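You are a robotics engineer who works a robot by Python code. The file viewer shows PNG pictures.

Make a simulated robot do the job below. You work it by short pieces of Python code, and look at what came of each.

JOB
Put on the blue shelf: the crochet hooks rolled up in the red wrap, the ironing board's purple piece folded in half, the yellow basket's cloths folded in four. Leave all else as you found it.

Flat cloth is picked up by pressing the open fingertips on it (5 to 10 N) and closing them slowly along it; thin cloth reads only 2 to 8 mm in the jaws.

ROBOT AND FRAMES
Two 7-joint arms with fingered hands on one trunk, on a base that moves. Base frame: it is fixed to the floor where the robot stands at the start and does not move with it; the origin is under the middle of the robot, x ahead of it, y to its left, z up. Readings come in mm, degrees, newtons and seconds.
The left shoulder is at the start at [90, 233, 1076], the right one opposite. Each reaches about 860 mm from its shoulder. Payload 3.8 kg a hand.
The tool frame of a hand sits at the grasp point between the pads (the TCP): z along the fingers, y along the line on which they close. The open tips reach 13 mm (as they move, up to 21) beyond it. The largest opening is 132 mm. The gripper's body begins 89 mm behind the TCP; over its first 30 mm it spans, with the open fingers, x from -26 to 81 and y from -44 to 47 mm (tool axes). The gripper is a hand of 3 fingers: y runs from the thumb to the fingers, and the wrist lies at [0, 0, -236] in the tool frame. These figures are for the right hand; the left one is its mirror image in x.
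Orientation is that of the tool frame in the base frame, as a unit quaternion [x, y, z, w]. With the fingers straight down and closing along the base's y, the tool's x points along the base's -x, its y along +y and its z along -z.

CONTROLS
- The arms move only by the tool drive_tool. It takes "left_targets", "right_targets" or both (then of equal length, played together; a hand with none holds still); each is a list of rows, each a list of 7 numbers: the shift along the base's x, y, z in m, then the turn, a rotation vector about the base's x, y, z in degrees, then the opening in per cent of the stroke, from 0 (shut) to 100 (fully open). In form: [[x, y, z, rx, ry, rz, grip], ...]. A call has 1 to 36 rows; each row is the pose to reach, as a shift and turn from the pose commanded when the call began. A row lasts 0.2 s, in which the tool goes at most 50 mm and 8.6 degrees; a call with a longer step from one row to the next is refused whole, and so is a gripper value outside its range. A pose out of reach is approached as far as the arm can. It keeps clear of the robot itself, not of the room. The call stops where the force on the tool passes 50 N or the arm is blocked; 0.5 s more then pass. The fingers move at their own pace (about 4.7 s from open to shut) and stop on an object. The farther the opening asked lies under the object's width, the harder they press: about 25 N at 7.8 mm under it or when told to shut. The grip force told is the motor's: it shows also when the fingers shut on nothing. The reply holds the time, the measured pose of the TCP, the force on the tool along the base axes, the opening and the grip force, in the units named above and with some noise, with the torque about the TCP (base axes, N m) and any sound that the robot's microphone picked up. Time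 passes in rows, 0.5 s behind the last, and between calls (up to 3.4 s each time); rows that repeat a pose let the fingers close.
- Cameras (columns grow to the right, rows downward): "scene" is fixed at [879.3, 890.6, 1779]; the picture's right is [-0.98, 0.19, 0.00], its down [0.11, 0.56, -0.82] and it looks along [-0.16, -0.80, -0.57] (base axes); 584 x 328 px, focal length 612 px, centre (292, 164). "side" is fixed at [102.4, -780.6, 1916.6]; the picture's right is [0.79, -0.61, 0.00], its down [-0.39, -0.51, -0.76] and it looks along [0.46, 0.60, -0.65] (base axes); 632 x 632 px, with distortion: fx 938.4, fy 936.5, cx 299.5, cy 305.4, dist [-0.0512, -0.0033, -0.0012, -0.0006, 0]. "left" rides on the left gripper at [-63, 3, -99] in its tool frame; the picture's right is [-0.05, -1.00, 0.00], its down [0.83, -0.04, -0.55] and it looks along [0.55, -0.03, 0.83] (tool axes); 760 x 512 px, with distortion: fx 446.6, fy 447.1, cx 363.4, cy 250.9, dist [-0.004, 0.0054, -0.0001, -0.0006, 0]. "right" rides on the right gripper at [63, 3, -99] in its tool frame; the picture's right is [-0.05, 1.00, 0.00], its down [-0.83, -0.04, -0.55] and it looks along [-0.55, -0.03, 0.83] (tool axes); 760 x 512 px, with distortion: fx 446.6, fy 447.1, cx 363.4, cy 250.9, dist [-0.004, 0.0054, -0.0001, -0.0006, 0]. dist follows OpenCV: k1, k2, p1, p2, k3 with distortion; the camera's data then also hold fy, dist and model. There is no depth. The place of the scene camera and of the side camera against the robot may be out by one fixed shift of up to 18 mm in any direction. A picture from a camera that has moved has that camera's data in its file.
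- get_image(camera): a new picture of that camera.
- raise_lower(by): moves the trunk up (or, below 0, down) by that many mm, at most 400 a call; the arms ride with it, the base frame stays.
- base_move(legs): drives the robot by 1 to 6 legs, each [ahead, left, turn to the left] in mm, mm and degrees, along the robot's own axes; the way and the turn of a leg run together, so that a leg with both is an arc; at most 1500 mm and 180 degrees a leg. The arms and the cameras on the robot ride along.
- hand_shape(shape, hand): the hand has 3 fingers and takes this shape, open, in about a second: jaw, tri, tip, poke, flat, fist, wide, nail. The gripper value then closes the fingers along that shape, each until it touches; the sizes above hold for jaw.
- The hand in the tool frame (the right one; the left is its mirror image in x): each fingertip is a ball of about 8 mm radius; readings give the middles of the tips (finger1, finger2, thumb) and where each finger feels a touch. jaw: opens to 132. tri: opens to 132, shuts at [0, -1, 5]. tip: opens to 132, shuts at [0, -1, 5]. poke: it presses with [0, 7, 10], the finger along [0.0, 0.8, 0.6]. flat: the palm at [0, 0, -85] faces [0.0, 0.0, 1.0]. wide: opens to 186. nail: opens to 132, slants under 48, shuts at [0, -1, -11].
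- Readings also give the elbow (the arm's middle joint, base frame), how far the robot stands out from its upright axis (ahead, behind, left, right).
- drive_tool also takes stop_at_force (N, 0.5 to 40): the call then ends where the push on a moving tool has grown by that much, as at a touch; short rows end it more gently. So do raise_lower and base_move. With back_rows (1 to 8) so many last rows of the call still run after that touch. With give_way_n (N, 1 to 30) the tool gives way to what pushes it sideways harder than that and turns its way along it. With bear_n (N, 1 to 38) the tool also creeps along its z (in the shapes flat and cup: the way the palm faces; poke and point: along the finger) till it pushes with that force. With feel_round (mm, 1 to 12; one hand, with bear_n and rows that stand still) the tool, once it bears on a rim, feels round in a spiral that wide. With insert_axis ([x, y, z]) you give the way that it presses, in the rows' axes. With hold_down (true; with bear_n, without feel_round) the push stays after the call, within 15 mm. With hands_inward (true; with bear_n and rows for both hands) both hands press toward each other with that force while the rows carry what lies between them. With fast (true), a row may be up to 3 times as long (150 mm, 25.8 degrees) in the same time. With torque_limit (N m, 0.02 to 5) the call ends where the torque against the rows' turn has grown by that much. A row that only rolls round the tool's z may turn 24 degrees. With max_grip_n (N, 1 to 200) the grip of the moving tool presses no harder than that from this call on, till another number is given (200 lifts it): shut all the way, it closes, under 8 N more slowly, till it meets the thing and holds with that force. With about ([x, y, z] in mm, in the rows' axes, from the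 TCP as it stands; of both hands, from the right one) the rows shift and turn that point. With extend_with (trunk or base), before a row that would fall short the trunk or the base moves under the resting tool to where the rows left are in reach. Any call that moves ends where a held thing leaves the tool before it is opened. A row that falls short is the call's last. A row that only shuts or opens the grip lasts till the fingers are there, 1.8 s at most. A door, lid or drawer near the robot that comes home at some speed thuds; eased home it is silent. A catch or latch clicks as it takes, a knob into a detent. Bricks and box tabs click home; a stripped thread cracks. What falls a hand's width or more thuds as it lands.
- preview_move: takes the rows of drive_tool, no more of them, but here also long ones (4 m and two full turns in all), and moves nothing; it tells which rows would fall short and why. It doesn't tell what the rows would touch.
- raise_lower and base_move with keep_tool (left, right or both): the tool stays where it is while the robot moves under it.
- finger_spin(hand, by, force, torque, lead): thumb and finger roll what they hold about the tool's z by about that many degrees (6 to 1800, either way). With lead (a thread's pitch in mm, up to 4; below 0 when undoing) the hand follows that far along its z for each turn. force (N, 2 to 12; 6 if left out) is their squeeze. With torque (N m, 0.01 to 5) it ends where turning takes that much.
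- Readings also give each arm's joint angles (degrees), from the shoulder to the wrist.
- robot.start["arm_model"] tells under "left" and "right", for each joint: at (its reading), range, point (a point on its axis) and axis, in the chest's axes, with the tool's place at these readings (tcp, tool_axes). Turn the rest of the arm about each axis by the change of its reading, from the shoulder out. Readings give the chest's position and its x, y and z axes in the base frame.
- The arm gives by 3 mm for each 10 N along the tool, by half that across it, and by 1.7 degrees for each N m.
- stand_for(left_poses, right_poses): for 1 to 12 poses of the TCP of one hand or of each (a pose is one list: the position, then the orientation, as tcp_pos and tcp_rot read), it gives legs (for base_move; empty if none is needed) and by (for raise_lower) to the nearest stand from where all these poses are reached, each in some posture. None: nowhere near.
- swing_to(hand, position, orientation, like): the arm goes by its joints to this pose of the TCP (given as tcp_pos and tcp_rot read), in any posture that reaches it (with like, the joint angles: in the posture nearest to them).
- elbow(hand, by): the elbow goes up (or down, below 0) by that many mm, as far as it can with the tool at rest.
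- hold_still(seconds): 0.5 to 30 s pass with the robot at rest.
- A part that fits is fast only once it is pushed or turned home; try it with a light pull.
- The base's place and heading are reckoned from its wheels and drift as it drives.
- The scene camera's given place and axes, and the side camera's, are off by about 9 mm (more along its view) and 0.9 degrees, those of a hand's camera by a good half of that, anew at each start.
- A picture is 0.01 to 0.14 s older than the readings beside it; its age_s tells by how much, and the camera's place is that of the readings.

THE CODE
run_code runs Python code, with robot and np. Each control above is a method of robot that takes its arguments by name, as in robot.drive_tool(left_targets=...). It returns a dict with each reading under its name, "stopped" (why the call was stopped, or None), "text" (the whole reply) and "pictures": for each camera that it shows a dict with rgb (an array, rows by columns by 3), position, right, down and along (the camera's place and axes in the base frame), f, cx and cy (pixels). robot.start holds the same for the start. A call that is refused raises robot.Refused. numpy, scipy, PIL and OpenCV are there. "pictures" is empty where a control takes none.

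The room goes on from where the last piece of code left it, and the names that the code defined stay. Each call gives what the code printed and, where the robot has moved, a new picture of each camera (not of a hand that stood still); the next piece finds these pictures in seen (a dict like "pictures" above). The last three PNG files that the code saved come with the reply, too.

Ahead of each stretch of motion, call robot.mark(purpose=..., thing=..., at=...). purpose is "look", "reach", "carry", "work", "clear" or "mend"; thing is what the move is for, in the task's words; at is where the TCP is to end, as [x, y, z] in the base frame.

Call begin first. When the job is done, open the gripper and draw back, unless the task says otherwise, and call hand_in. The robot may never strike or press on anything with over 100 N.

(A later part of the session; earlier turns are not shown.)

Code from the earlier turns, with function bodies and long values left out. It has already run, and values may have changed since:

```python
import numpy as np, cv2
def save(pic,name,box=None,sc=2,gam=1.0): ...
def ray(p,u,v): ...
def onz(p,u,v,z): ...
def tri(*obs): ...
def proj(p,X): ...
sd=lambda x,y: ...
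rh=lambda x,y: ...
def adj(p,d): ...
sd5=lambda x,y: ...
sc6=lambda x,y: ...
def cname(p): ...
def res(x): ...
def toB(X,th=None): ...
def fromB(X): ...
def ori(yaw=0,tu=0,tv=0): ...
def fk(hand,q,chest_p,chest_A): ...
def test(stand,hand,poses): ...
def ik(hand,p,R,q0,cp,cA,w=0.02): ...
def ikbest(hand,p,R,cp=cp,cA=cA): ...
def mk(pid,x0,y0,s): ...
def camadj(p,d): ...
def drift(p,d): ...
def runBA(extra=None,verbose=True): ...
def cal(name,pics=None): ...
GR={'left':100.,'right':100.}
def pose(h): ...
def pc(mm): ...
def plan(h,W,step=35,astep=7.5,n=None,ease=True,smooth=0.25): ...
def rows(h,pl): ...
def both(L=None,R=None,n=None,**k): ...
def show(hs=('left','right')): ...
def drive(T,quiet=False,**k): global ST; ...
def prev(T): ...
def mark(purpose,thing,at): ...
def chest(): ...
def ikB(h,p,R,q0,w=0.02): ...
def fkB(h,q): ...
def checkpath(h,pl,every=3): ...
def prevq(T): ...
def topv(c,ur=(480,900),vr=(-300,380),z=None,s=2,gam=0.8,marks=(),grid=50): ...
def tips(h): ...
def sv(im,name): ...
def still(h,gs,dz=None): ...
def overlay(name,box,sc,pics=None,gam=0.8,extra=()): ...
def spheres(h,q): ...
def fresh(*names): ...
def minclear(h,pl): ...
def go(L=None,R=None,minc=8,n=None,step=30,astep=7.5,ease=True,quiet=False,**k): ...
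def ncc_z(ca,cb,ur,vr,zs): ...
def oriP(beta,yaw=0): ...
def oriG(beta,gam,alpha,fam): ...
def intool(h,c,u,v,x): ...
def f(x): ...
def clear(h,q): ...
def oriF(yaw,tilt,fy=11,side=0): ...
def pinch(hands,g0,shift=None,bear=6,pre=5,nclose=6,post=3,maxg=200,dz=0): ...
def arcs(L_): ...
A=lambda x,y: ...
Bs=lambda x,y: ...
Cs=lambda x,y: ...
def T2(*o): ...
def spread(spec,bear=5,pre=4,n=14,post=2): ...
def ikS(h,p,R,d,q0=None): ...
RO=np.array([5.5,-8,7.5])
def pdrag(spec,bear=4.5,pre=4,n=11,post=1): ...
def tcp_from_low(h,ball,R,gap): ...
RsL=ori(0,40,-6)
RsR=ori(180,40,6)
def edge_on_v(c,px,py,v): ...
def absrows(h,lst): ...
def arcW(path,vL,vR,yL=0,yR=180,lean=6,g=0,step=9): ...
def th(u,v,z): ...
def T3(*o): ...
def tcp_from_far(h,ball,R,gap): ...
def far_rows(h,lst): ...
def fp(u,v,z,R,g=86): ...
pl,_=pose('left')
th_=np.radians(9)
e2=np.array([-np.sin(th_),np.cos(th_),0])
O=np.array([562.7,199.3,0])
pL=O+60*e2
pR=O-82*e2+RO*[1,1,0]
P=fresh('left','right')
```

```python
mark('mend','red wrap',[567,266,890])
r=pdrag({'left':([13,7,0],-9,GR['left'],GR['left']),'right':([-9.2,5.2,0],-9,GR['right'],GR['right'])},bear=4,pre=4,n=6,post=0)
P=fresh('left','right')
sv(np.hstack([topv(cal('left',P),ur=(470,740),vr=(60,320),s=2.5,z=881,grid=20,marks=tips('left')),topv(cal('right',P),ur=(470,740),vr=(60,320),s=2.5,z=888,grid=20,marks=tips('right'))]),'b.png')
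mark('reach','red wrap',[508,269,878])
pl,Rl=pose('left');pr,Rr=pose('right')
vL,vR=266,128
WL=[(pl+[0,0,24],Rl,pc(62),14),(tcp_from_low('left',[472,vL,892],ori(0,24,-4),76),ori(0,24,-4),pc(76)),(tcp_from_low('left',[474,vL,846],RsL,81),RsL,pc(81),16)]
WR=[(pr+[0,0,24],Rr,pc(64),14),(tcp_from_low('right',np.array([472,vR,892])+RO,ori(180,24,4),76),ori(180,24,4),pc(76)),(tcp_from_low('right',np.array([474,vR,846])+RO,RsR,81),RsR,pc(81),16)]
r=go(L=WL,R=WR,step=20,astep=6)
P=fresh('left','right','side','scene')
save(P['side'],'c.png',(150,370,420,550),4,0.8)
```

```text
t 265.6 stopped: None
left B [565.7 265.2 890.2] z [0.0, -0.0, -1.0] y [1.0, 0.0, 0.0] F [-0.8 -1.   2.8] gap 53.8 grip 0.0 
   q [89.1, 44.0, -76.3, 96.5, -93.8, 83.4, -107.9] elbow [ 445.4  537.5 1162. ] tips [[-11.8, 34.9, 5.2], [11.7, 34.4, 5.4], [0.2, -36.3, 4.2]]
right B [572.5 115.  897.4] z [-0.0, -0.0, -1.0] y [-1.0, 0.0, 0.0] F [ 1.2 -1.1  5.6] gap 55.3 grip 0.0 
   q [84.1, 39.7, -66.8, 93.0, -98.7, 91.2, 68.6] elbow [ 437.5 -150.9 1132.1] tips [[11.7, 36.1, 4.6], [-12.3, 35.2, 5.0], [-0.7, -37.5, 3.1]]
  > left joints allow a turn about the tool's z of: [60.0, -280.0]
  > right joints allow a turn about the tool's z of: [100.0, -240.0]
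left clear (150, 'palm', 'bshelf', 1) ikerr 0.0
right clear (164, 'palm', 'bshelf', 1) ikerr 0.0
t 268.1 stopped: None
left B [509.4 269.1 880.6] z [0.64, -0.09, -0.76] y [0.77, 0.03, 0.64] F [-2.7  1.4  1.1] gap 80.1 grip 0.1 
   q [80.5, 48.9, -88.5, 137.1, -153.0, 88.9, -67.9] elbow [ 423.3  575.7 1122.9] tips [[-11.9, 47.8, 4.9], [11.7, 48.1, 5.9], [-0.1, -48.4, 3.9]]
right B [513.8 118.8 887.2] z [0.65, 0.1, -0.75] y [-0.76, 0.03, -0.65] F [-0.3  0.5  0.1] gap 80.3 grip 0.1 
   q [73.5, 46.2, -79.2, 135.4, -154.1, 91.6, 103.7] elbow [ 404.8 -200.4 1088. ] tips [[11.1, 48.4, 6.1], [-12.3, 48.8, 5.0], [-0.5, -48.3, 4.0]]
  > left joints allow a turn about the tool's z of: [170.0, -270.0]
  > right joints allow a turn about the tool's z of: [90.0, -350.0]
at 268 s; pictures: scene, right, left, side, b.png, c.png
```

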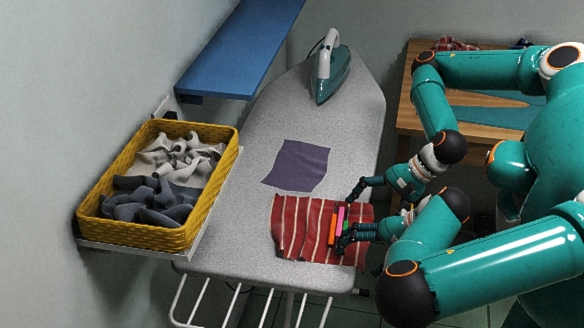

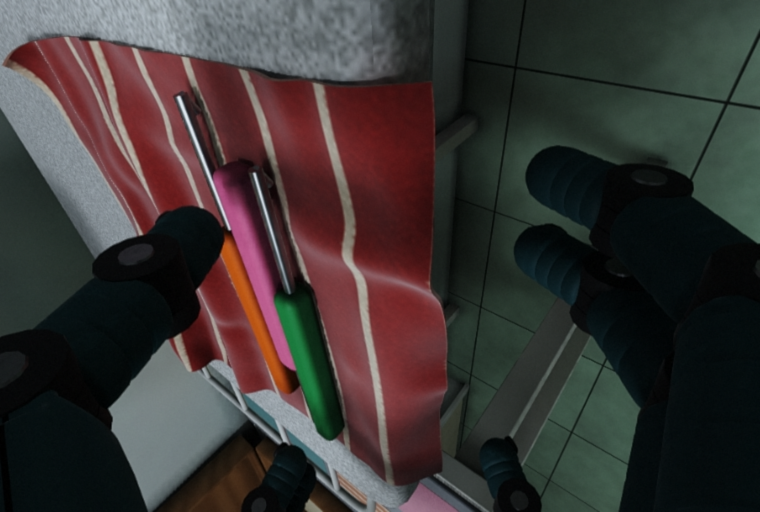

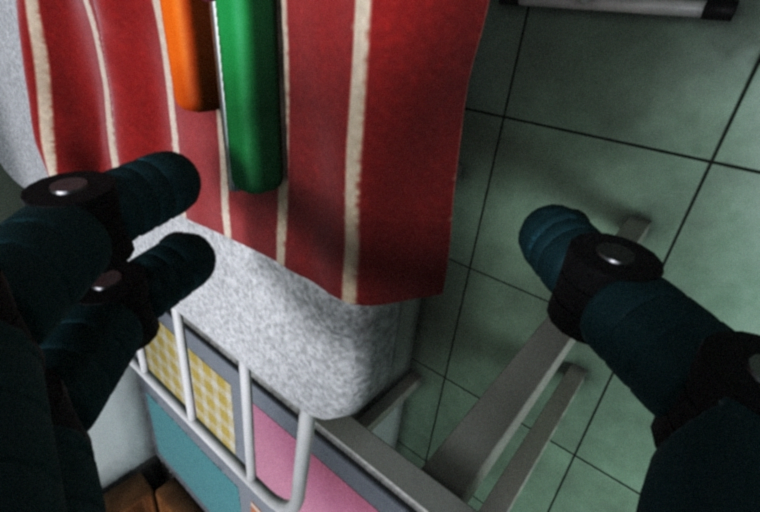

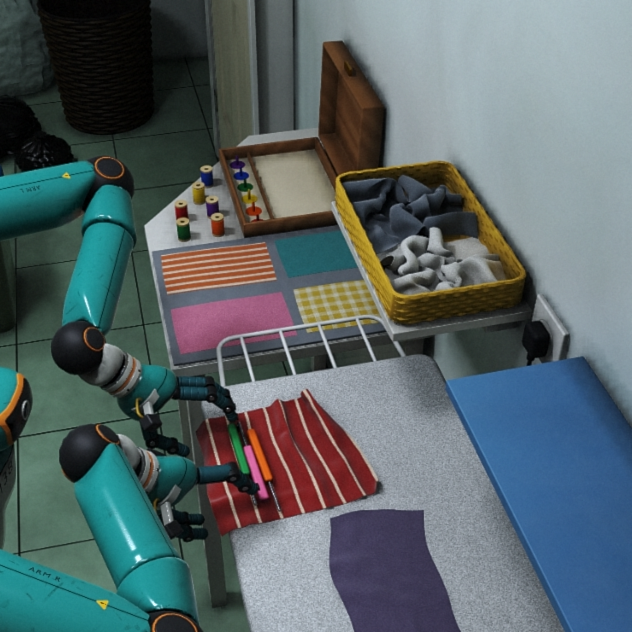

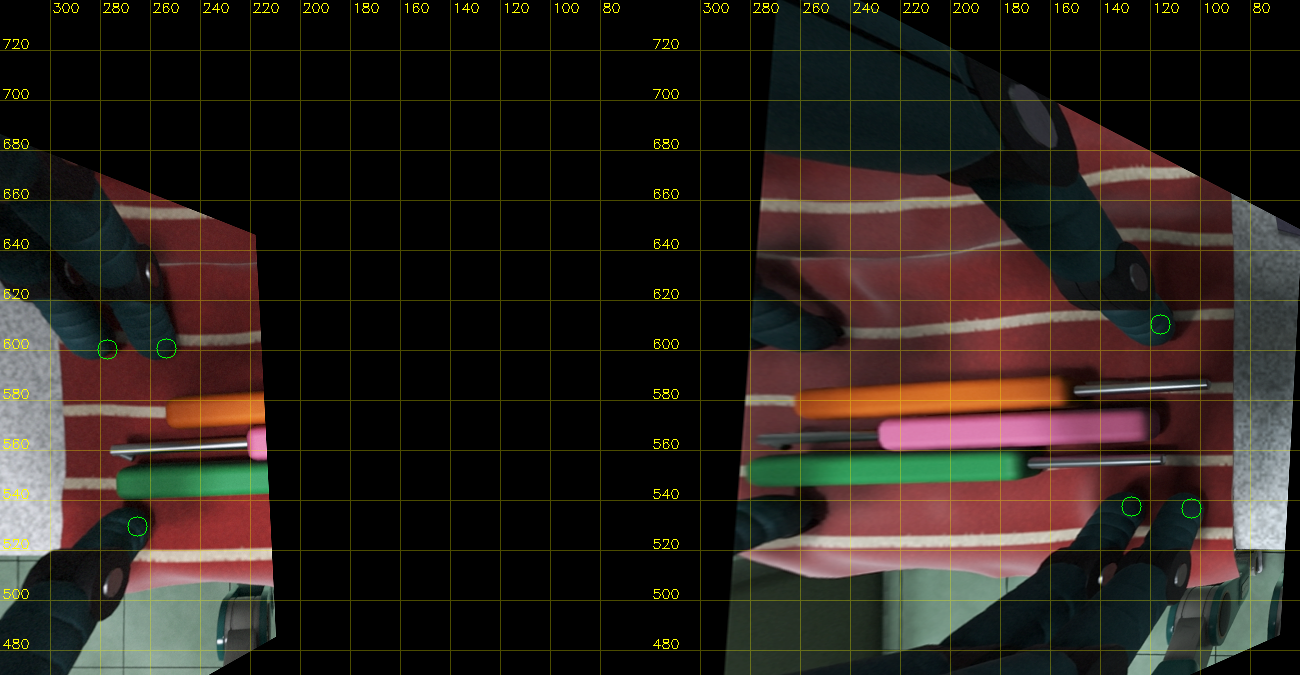

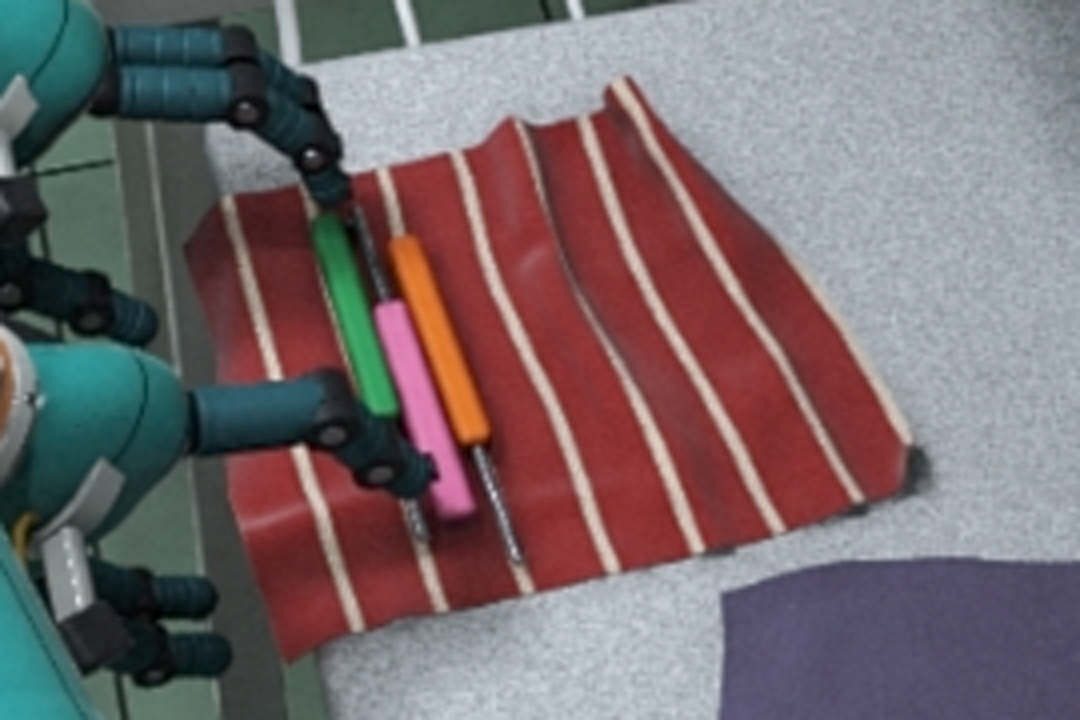

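```python
cl,cr,cs,cc=cal('left',P),cal('right',P),cal('side',P),cal('scene',P)
print('left corner',T3((cl,443,292),(cr,442,470)),T3((cl,443,292),(cs,150+185/4,370+247/4)))
print('right corner',T3((cr,432,83),(cs,150+288/4,370+660/4)))
print('kink',T3((cr,431,290),(cs,150+238/4,370+525/4)))
print('crest7 left',T3((cs,150+622/4,370+80/4),(cc,272,255)))
print('stripe1 left end',T3((cl,348,302),(cs,150+228/4,370+198/4)), 'stripe1 right end',T3((cr,319,85),(cs,150+357/4,370+631/4)))
print(tips('left'),tips('right'))
```

```text
left corner (array([499.8, 293.6, 857.9]), [3.8, 3.8]) (array([496.6, 294.2, 857.2]), [0.9, 0.9])
right corner (array([499.8,  81.6, 881.5]), [1.9, 1.9])
kink (array([494.9, 135.8, 885.4]), [3.4, 3.4])
crest7 left (array([674.3, 307.4, 895.8]), [6.3, 6.3])
stripe1 left end (array([514.6, 295.2, 879.7]), [0.0, 0.0]) stripe1 right end (array([523.9,  83.3, 888.3]), [1.3, 1.3])
[[548.7 258.3 908.6]
 [550.4 281.7 905.9]
 [474.8 267.2 846.6]] [[481.4 110.1 850.1]
 [479.5 133.2 853. ]
 [553.  118.1 915.6]]
at 268 s; pictures: none, as the robot has not moved
```

```python
sc=[(480,843,81),(491,842,79),(500,844,76),(503,853,70.5),(503,863,65),(502,873,59.5),(500,881,54),(498,886,48.5),(498,887,43),(500,887.5,37.5),(503,888,32),(505,888.5,26.5),(505.5,889,21),(505.5,889,15.5),(505.5,889,10),(505.5,889,4.5),(505.5,889,0),(505.5,889,0)]
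T={'left_targets':absrows('left',[(tcp_from_low('left',[u,268,z],RsL,max(g,2)),RsL,pc(g)) for u,z,g in sc]),
   'right_targets':absrows('right',[(tcp_from_low('right',np.array([u-1.5,128,max(z,846+min(i,3))+1])+RO,RsR,max(g,2)),RsR,pc(g)) for i,(u,z,g) in enumerate(sc)])}
t=robot.preview_move(**T)['text'];print(t[:100])
mark('reach','red wrap',[510,269,899])
r=drive(T)
P=fresh('left','right','side','scene')
save(P['side'],'c.png',(150,370,420,550),4,0.8)
```

```text
every row is in reach
left fingertips at the last pose, as now bent (base frame): [[607.0, 15.0, 926
t 272.2 stopped: None
left B [509.8 268.6 897.8] z [0.64, -0.1, -0.76] y [0.76, 0.04, 0.64] F [-2.4  1.5  1.2] gap 0.0 grip 7.6 
   q [82.0, 49.9, -86.7, 138.4, -150.3, 89.2, -68.0] elbow [ 423.2  577.9 1134.9] tips [[-11.9, 6.8, 7.6], [11.4, 5.4, 7.0], [-0.3, -6.3, 5.8]]
right B [513.9 118.7 906.4] z [0.64, 0.1, -0.76] y [-0.77, 0.04, -0.64] F [0.1 0.4 0.1] gap 0.0 grip 8.9 
   q [75.6, 46.7, -76.8, 136.3, -149.3, 93.0, 103.4] elbow [ 408.6 -199.6 1101. ] tips [[11.9, 5.6, 7.2], [-12.0, 7.8, 6.6], [0.1, -6.4, 6.3]]
  > left joints allow a turn about the tool's z of: [170.0, -270.0]
  > right joints allow a turn about the tool's z of: [100.0, -350.0]
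at 273 s; pictures: scene, right, left, side, c.png
```

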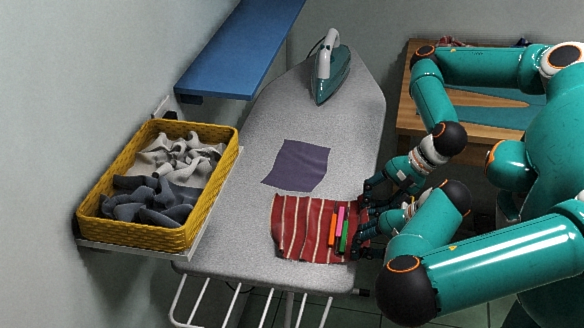

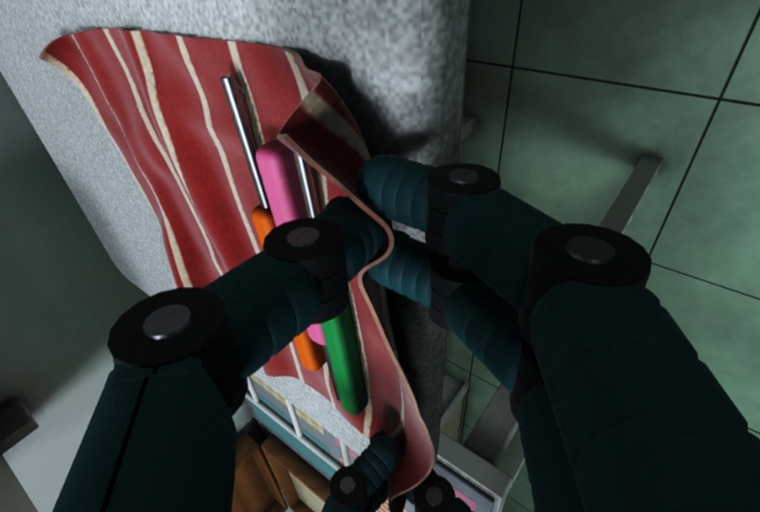

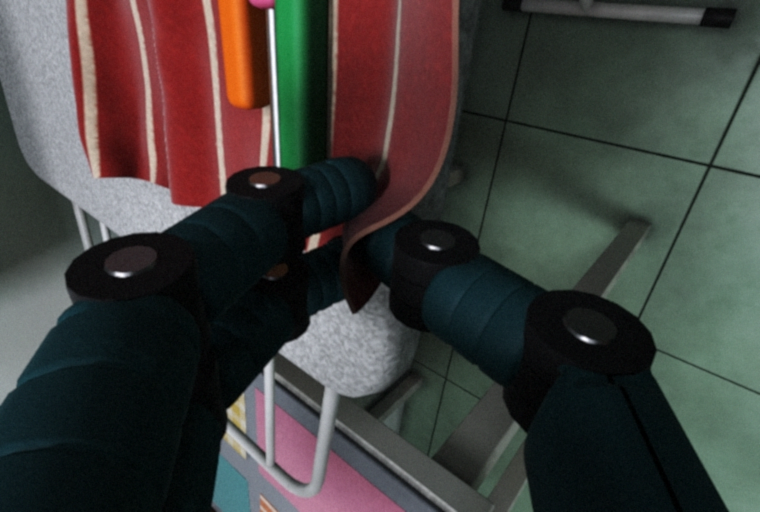

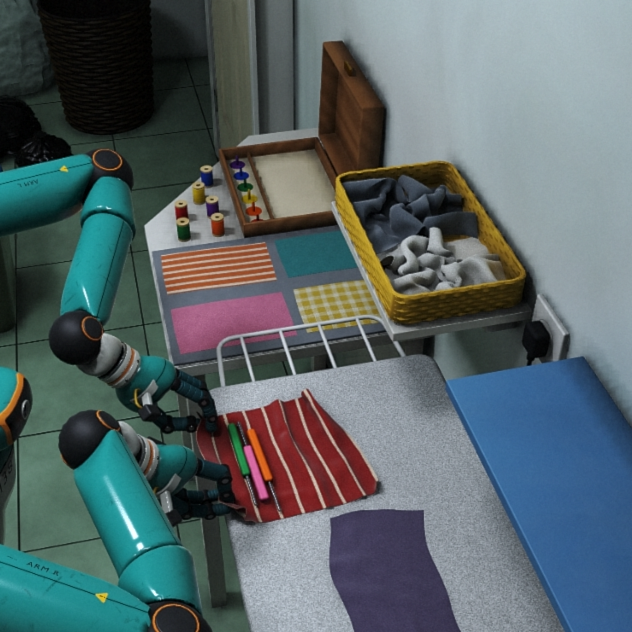

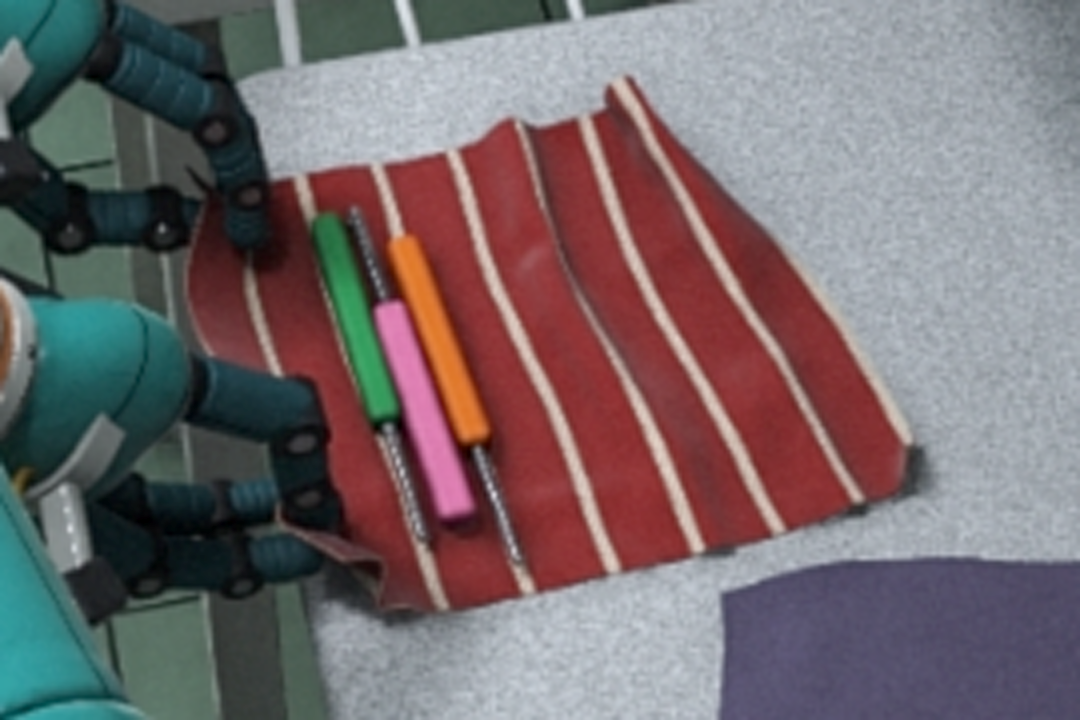

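```python
WL,WR=arcW([(521,906,30),(536,913,17),(551,911,4),(560,906,-7),(564,903,-11)],268,128.5)
mark('work','red wrap',[565,269,908])
r=go(L=WL,R=WR,step=8,astep=6)
P=fresh('left','right','side','scene')
save(P['left'],'a.png',None,1.2,0.7)
save(P['right'],'b.png',None,1.2,0.7)
```

```text
left clear (115, 'fore', 'basket', 10) ikerr 0.0
right clear (135, 'fore', 'blue', 10) ikerr 0.0
t 275.7 stopped: None
left B [564.5 268.4 908.1] z [-0.19, -0.1, -0.98] y [0.98, -0.01, -0.19] F [0.3 0.  0.2] gap 0.0 grip 24.3 
   q [88.9, 44.6, -74.0, 87.3, -80.0, 85.4, -119.4] elbow [ 444.2  540.2 1165. ] tips [[-12.9, 5.4, 6.0], [11.8, 5.4, 5.8], [0.4, -3.3, 3.4]]
right B [569.9 120.8 915.8] z [-0.19, 0.1, -0.98] y [-0.98, -0.01, 0.19] F [-0.5  0.3  0.1] gap 0.0 grip 25.0 
   q [84.8, 38.8, -64.1, 83.3, -86.4, 93.3, 60.5] elbow [ 439.3 -145.7 1136. ] tips [[12.0, 4.3, 5.5], [-11.8, 5.0, 5.3], [0.6, -6.1, 4.8]]
  > left joints allow a turn about the tool's z of: [50.0, -330.0]
  > right joints allow a turn about the tool's z of: [110.0, -230.0]
at 276 s; pictures: scene, right, left, side, a.png, b.png
```

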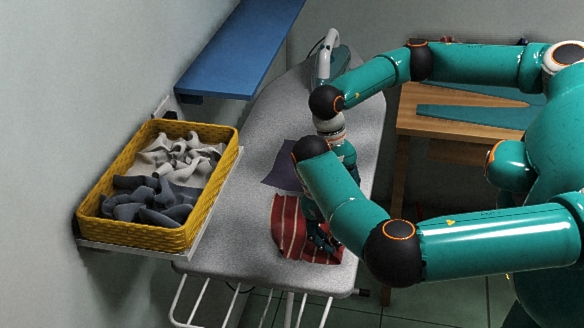

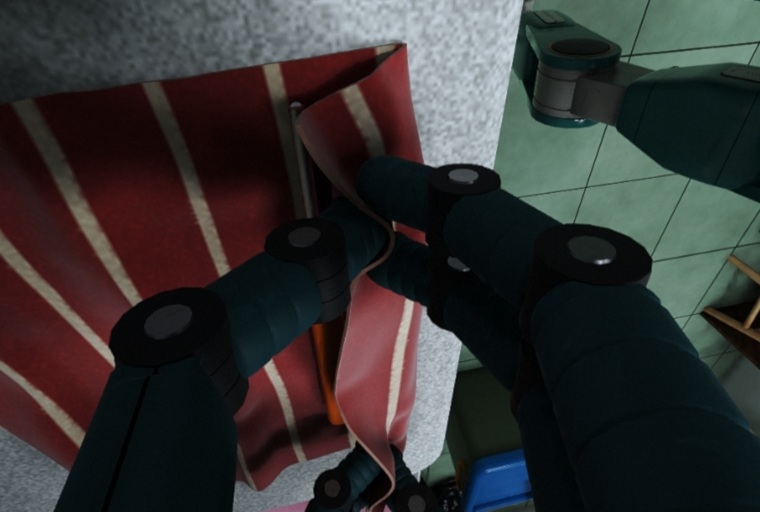

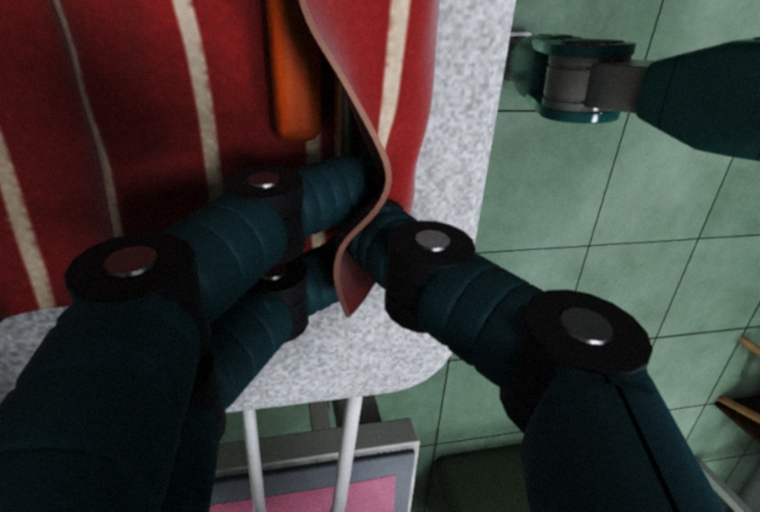

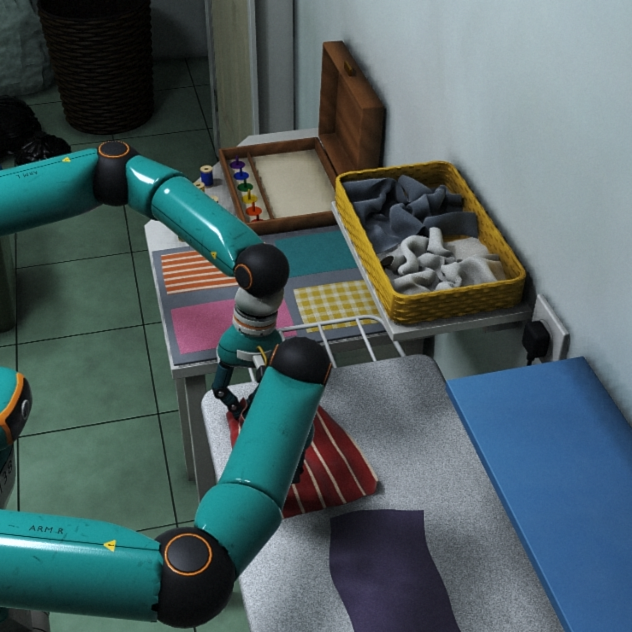

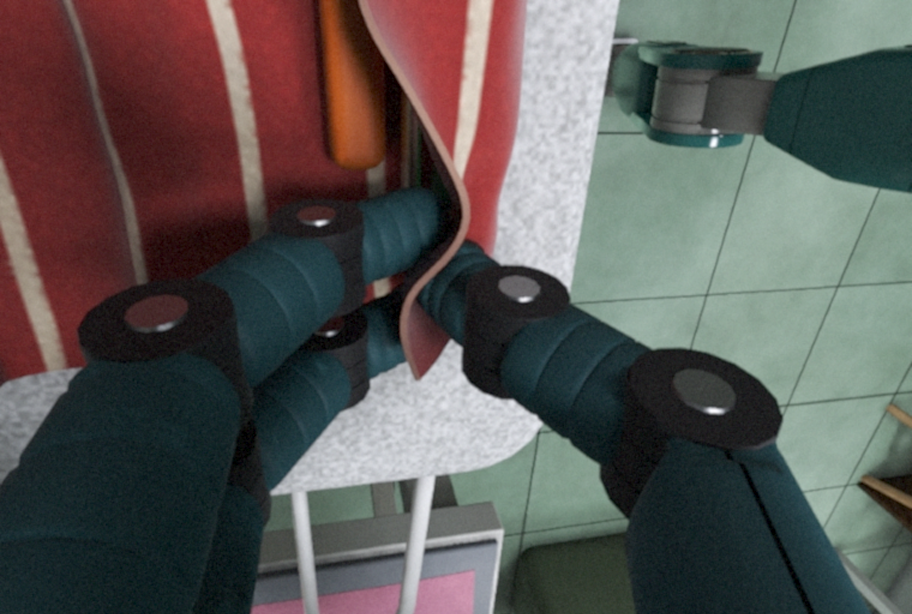

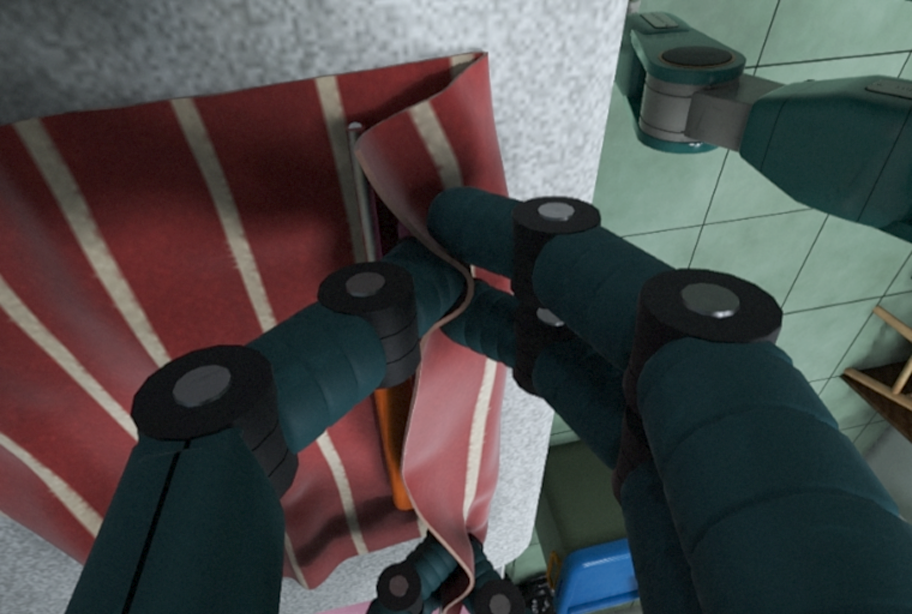

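```python
sc=[(559.5,903,6,-11),(560,902.5,12,-10),(564,901.5,17.5,-8),(570,900.5,23,-6),(576,900,27,-4),(582,899.5,30,-2),(586,899,33,0),(588,905,36,0),(596,918,39,0),(612,930,42,0),(625,934,44,0)]
T={'left_targets':absrows('left',[(tcp_from_low('left',[u,268,z],ori(0,t,-6*min(1,(12-i)/5)),g),ori(0,t,-6*min(1,(12-i)/5)),pc(g)) for i,(u,z,g,t) in enumerate(sc)]),
   'right_targets':absrows('right',[(tcp_from_low('right',np.array([u,128.5,z+1])+RO,ori(180,t,6*min(1,(12-i)/5)),g),ori(180,t,6*min(1,(12-i)/5)),pc(g)) for i,(u,z,g,t) in enumerate(sc)])}
mark('clear','red wrap',[655,268,938])
r=drive(T)
P=fresh('left','right','side','scene')
sv(np.hstack([topv(cal('left',P),ur=(500,760),vr=(60,320),s=2.5,z=884,grid=20),topv(cal('right',P),ur=(500,760),vr=(60,320),s=2.5,z=889,grid=20)]),'b.png')
save(P['scene'],'c.png',(250,175,370,275),8,0.8)
```

```text
t 278.4 stopped: None
left B [655.6 267.8 938.5] z [0.0, -0.04, -1.0] y [1.0, 0.0, 0.0] F [-0.9 -0.   0.2] gap 43.4 grip 0.0 
   q [96.1, 39.4, -76.3, 73.0, -86.3, 84.7, -125.8] elbow [ 457.1  501.  1190.9] tips [[-11.9, 28.8, 4.8], [11.5, 29.4, 4.6], [-0.6, -30.6, 4.4]]
right B [661.  119.8 946.5] z [0.0, 0.04, -1.0] y [-1.0, -0.0, -0.0] F [-0.3  0.3  0.4] gap 44.4 grip 0.1 
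   q [92.6, 33.6, -65.9, 67.9, -93.9, 91.7, 51.7] elbow [ 453.8 -105.5 1167. ] tips [[11.4, 29.8, 4.8], [-11.6, 30.4, 5.3], [-0.9, -31.0, 3.8]]
  > left joints allow a turn about the tool's z of: [40.0, -300.0]
  > right joints allow a turn about the tool's z of: [120.0, -220.0]
at 278 s; pictures: scene, right, left, side, b.png, c.png
```

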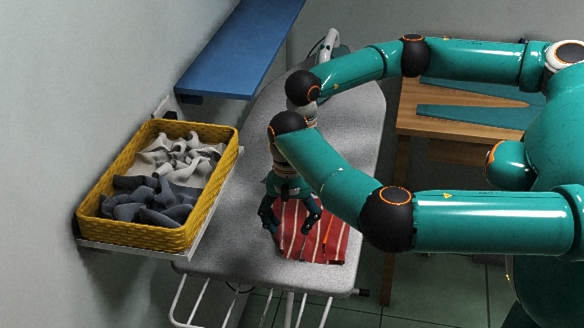

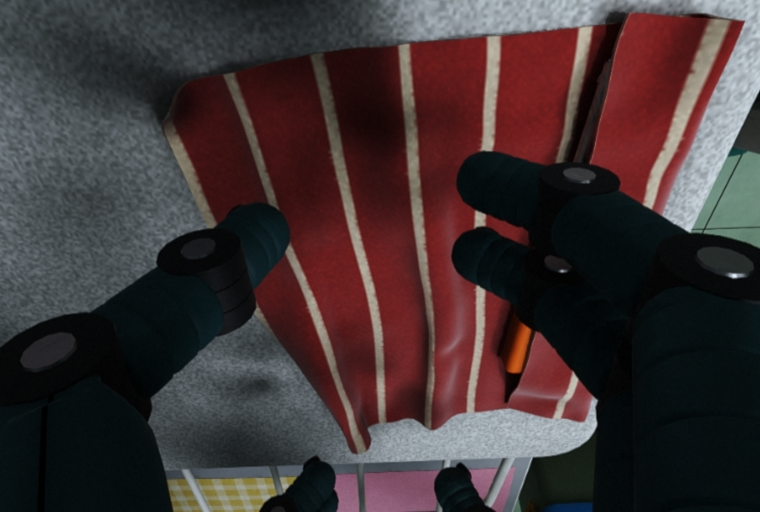

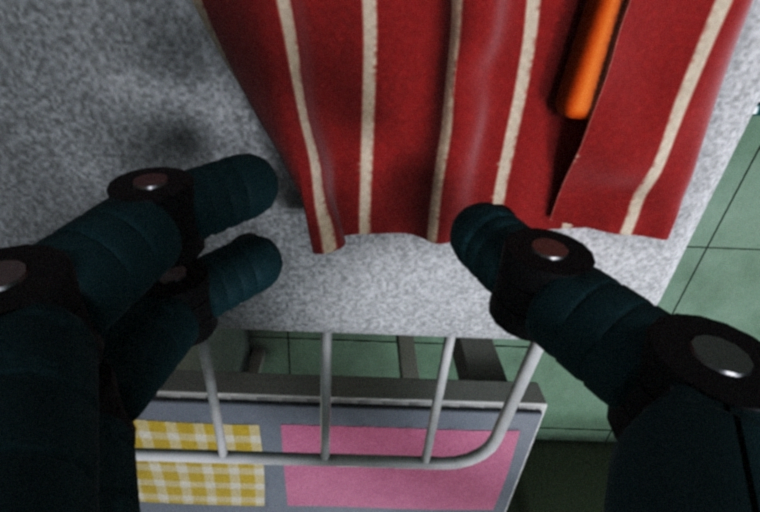

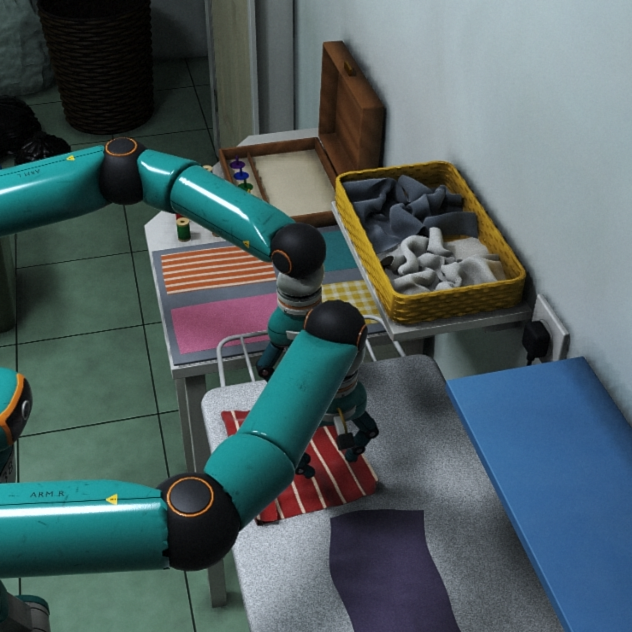

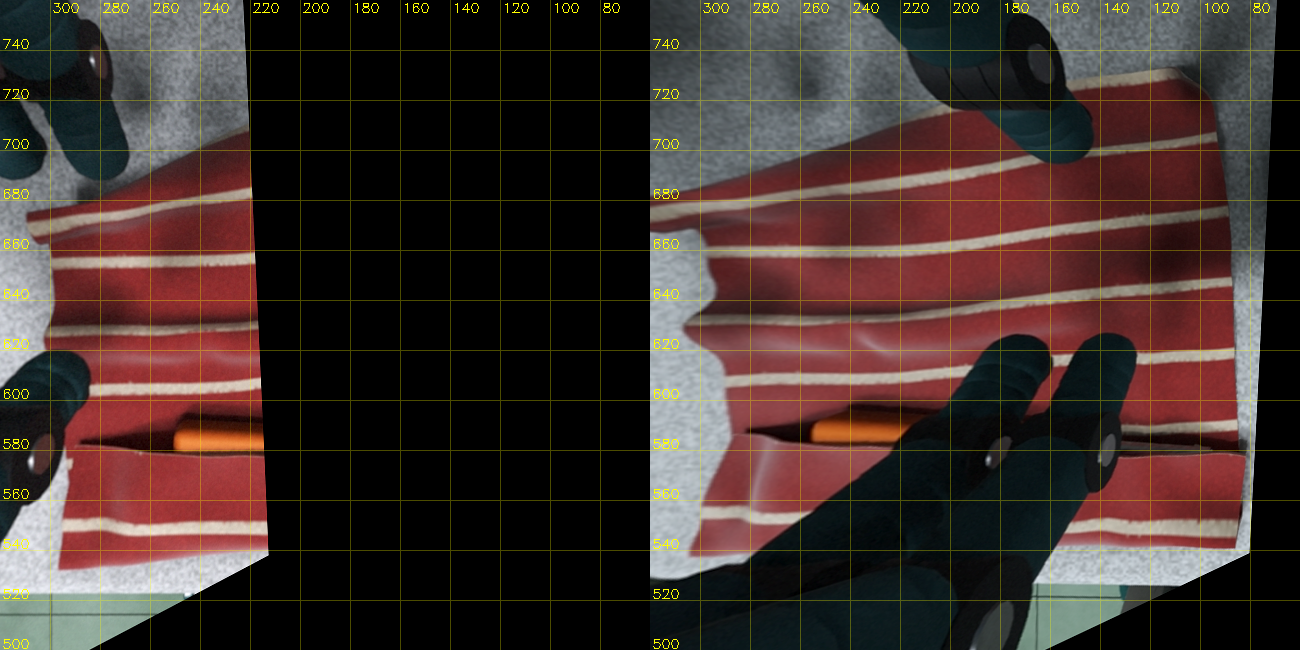

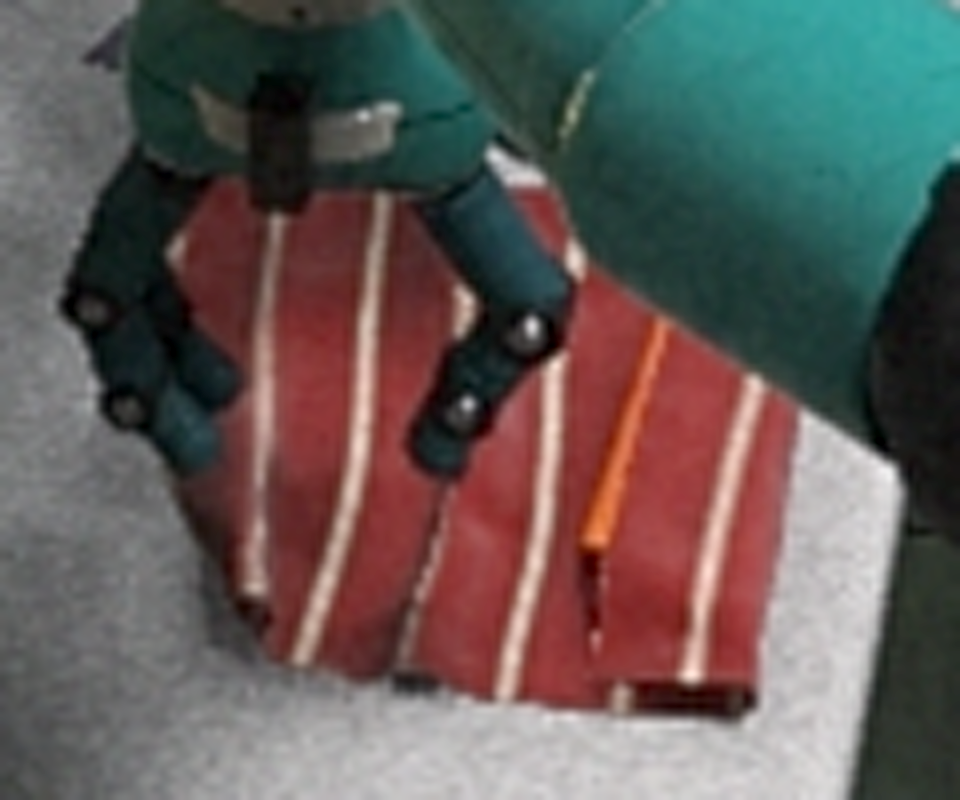

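```python
mark('reach','red wrap',[678,266,890])
r=go(L=[([676,266,922],ori(5),pc(36)),([677,265,895],ori(5),pc(34),9)],
     R=[([700,119,925],ori(186),pc(32)),([702,118,902],ori(186),pc(30),9)],step=12)
P=fresh('left','right','side','scene')
sv(np.hstack([topv(cal('left',P),ur=(600,760),vr=(200,340),s=4,z=880,grid=20,marks=tips('left')),topv(cal('right',P),ur=(600,760),vr=(60,200),s=4,z=886,grid=20,marks=tips('right'))]),'b.png')
```

```text
left clear (41, 'palm', 'bshelf', 2) ikerr 0.0
right clear (63, 'palm', 'bshelf', 3) ikerr 0.0
t 280.4 stopped: None
left B [677.7 265.5 894.5] z [0.0, -0.0, -1.0] y [1.0, 0.09, 0.0] F [-0.4  0.   0.3] gap 34.2 grip 0.1 
   q [94.2, 33.0, -78.8, 62.4, -88.8, 82.6, -125.8] elbow [ 462.6  470.7 1168.1] tips [[-11.9, 24.8, 5.2], [12.3, 24.7, 4.9], [0.3, -25.9, 4.6]]
right B [702.6 118.2 901.6] z [-0.0, 0.0, -1.0] y [-1.0, -0.1, 0.0] F [-0.3  0.2  0.2] gap 30.4 grip 0.1 
   q [93.2, 23.9, -69.2, 46.8, -96.3, 88.2, 34.7] elbow [ 457.9  -52.5 1151.9] tips [[12.4, 23.0, 4.6], [-12.1, 22.6, 5.0], [0.2, -24.5, 4.4]]
  > left joints allow a turn about the tool's z of: [40.0, -300.0]
  > right joints allow a turn about the tool's z of: [140.0, -200.0]
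at 280 s; pictures: scene, right, left, side, b.png
```

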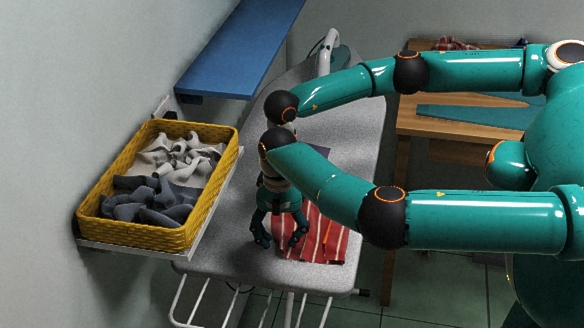

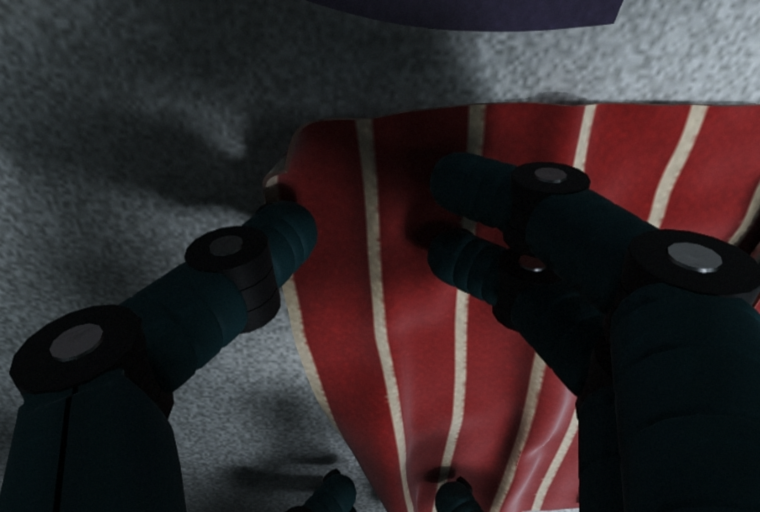

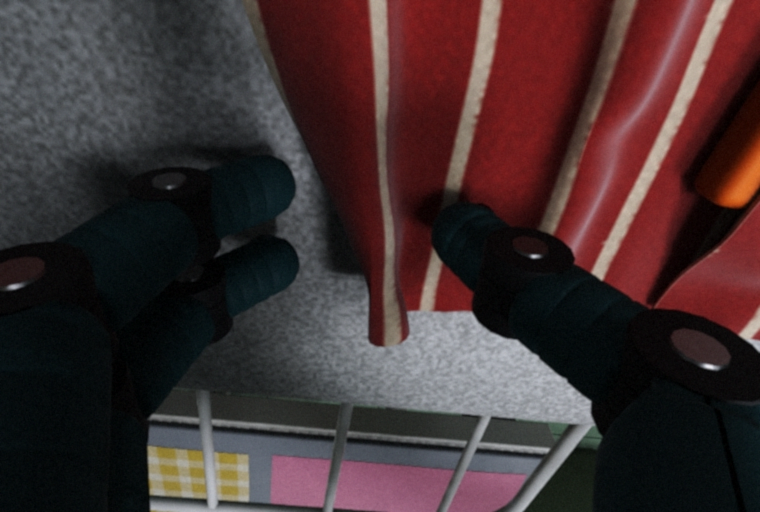

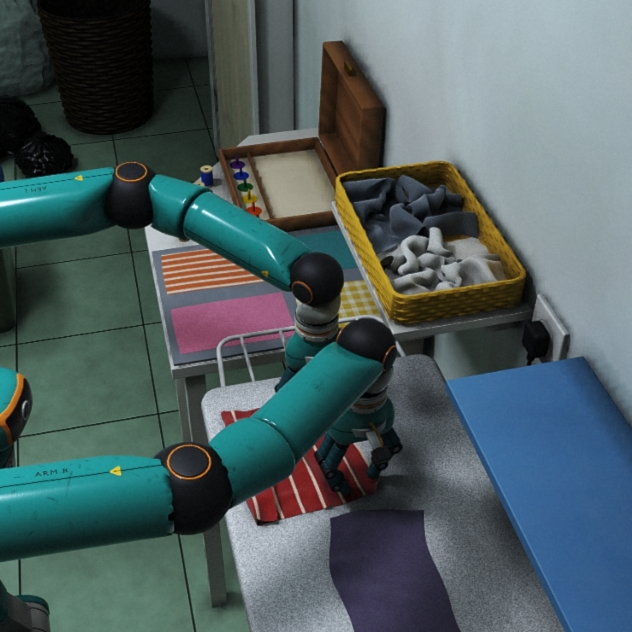

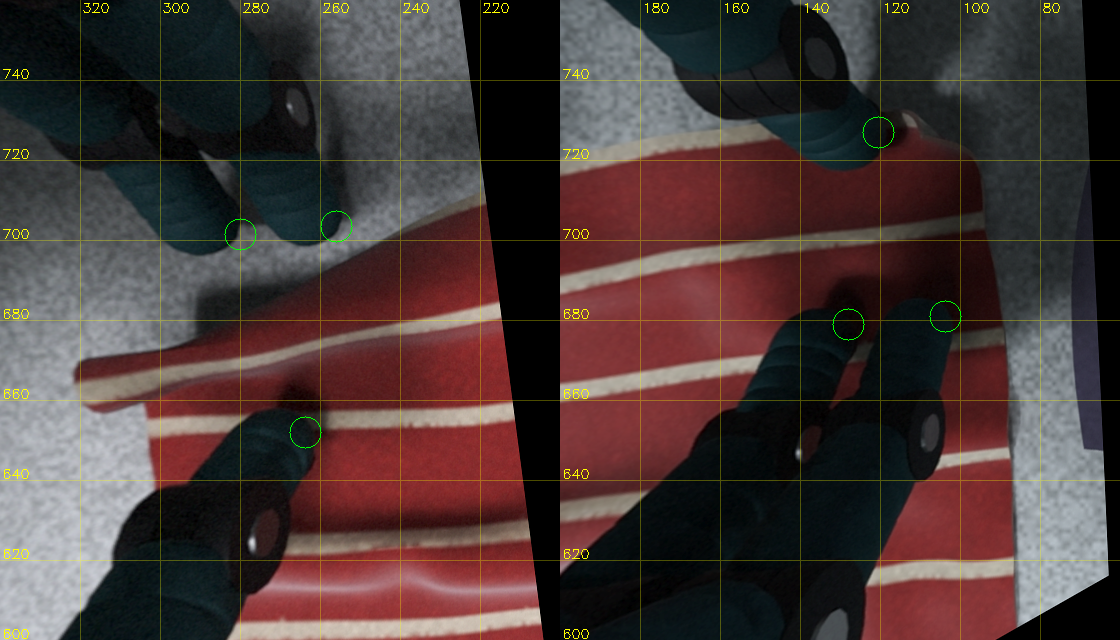

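```python
rwL=[[0,0,0,0,0,0,pc(34)]]*4;sh=[float(x) for x in fromB(np.array([-1.5,0,0]))/1000]
rwR=[sh+[0,0,0,pc(30)]]*4
for i in range(1,7):
    a=i/6;rwL.append([0,0,0,0,0,0,pc(34*(1-a))]);rwR.append(sh+[0,0,0,pc(30*(1-a))])
rwL+=[rwL[-1]]*2;rwR+=[rwR[-1]]*2
r=drive({'left_targets':rwL,'right_targets':rwR},bear_n=6,max_grip_n=14)
P=fresh('left','right','side','scene')
save(P['left'],'a.png',None,1.2,0.7)
save(P['right'],'b.png',None,1.2,0.7)
```

```text
t 285.7 stopped: None
left B [676.7 265.2 886.7] z [-0.0, -0.0, -1.0] y [1.0, 0.09, -0.0] F [-1.1  0.1  4.3] gap 6.7 grip 14.4 
   q [93.6, 32.5, -78.9, 61.9, -89.1, 82.1, -125.5] elbow [ 462.3  469.4 1162.9] tips [[-11.2, 7.1, 3.4], [12.4, 8.0, 3.1], [0.1, -5.3, 1.1]]
right B [700.5 118.4 896.1] z [-0.0, 0.0, -1.0] y [-1.0, -0.1, 0.0] F [-2.4 -0.3  4.3] gap 6.0 grip 13.5 
   q [92.7, 24.0, -69.4, 47.3, -96.4, 87.7, 35.0] elbow [ 457.3  -53.8 1148.1] tips [[11.9, 6.5, 3.4], [-12.0, 7.7, 2.9], [-0.5, -5.6, 0.6]]
  > left_mean force: [-0.44, 0.57, 5.18]
  > left_touch: [-, [13.7, 7.0, 11.7], -]
  > right_mean force: [-0.97, 0.2, 5.53]
  > left joints allow a turn about the tool's z of: [40.0, -300.0]
  > right joints allow a turn about the tool's z of: [140.0, -200.0]
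at 286 s; pictures: scene, right, left, side, a.png, b.png
```

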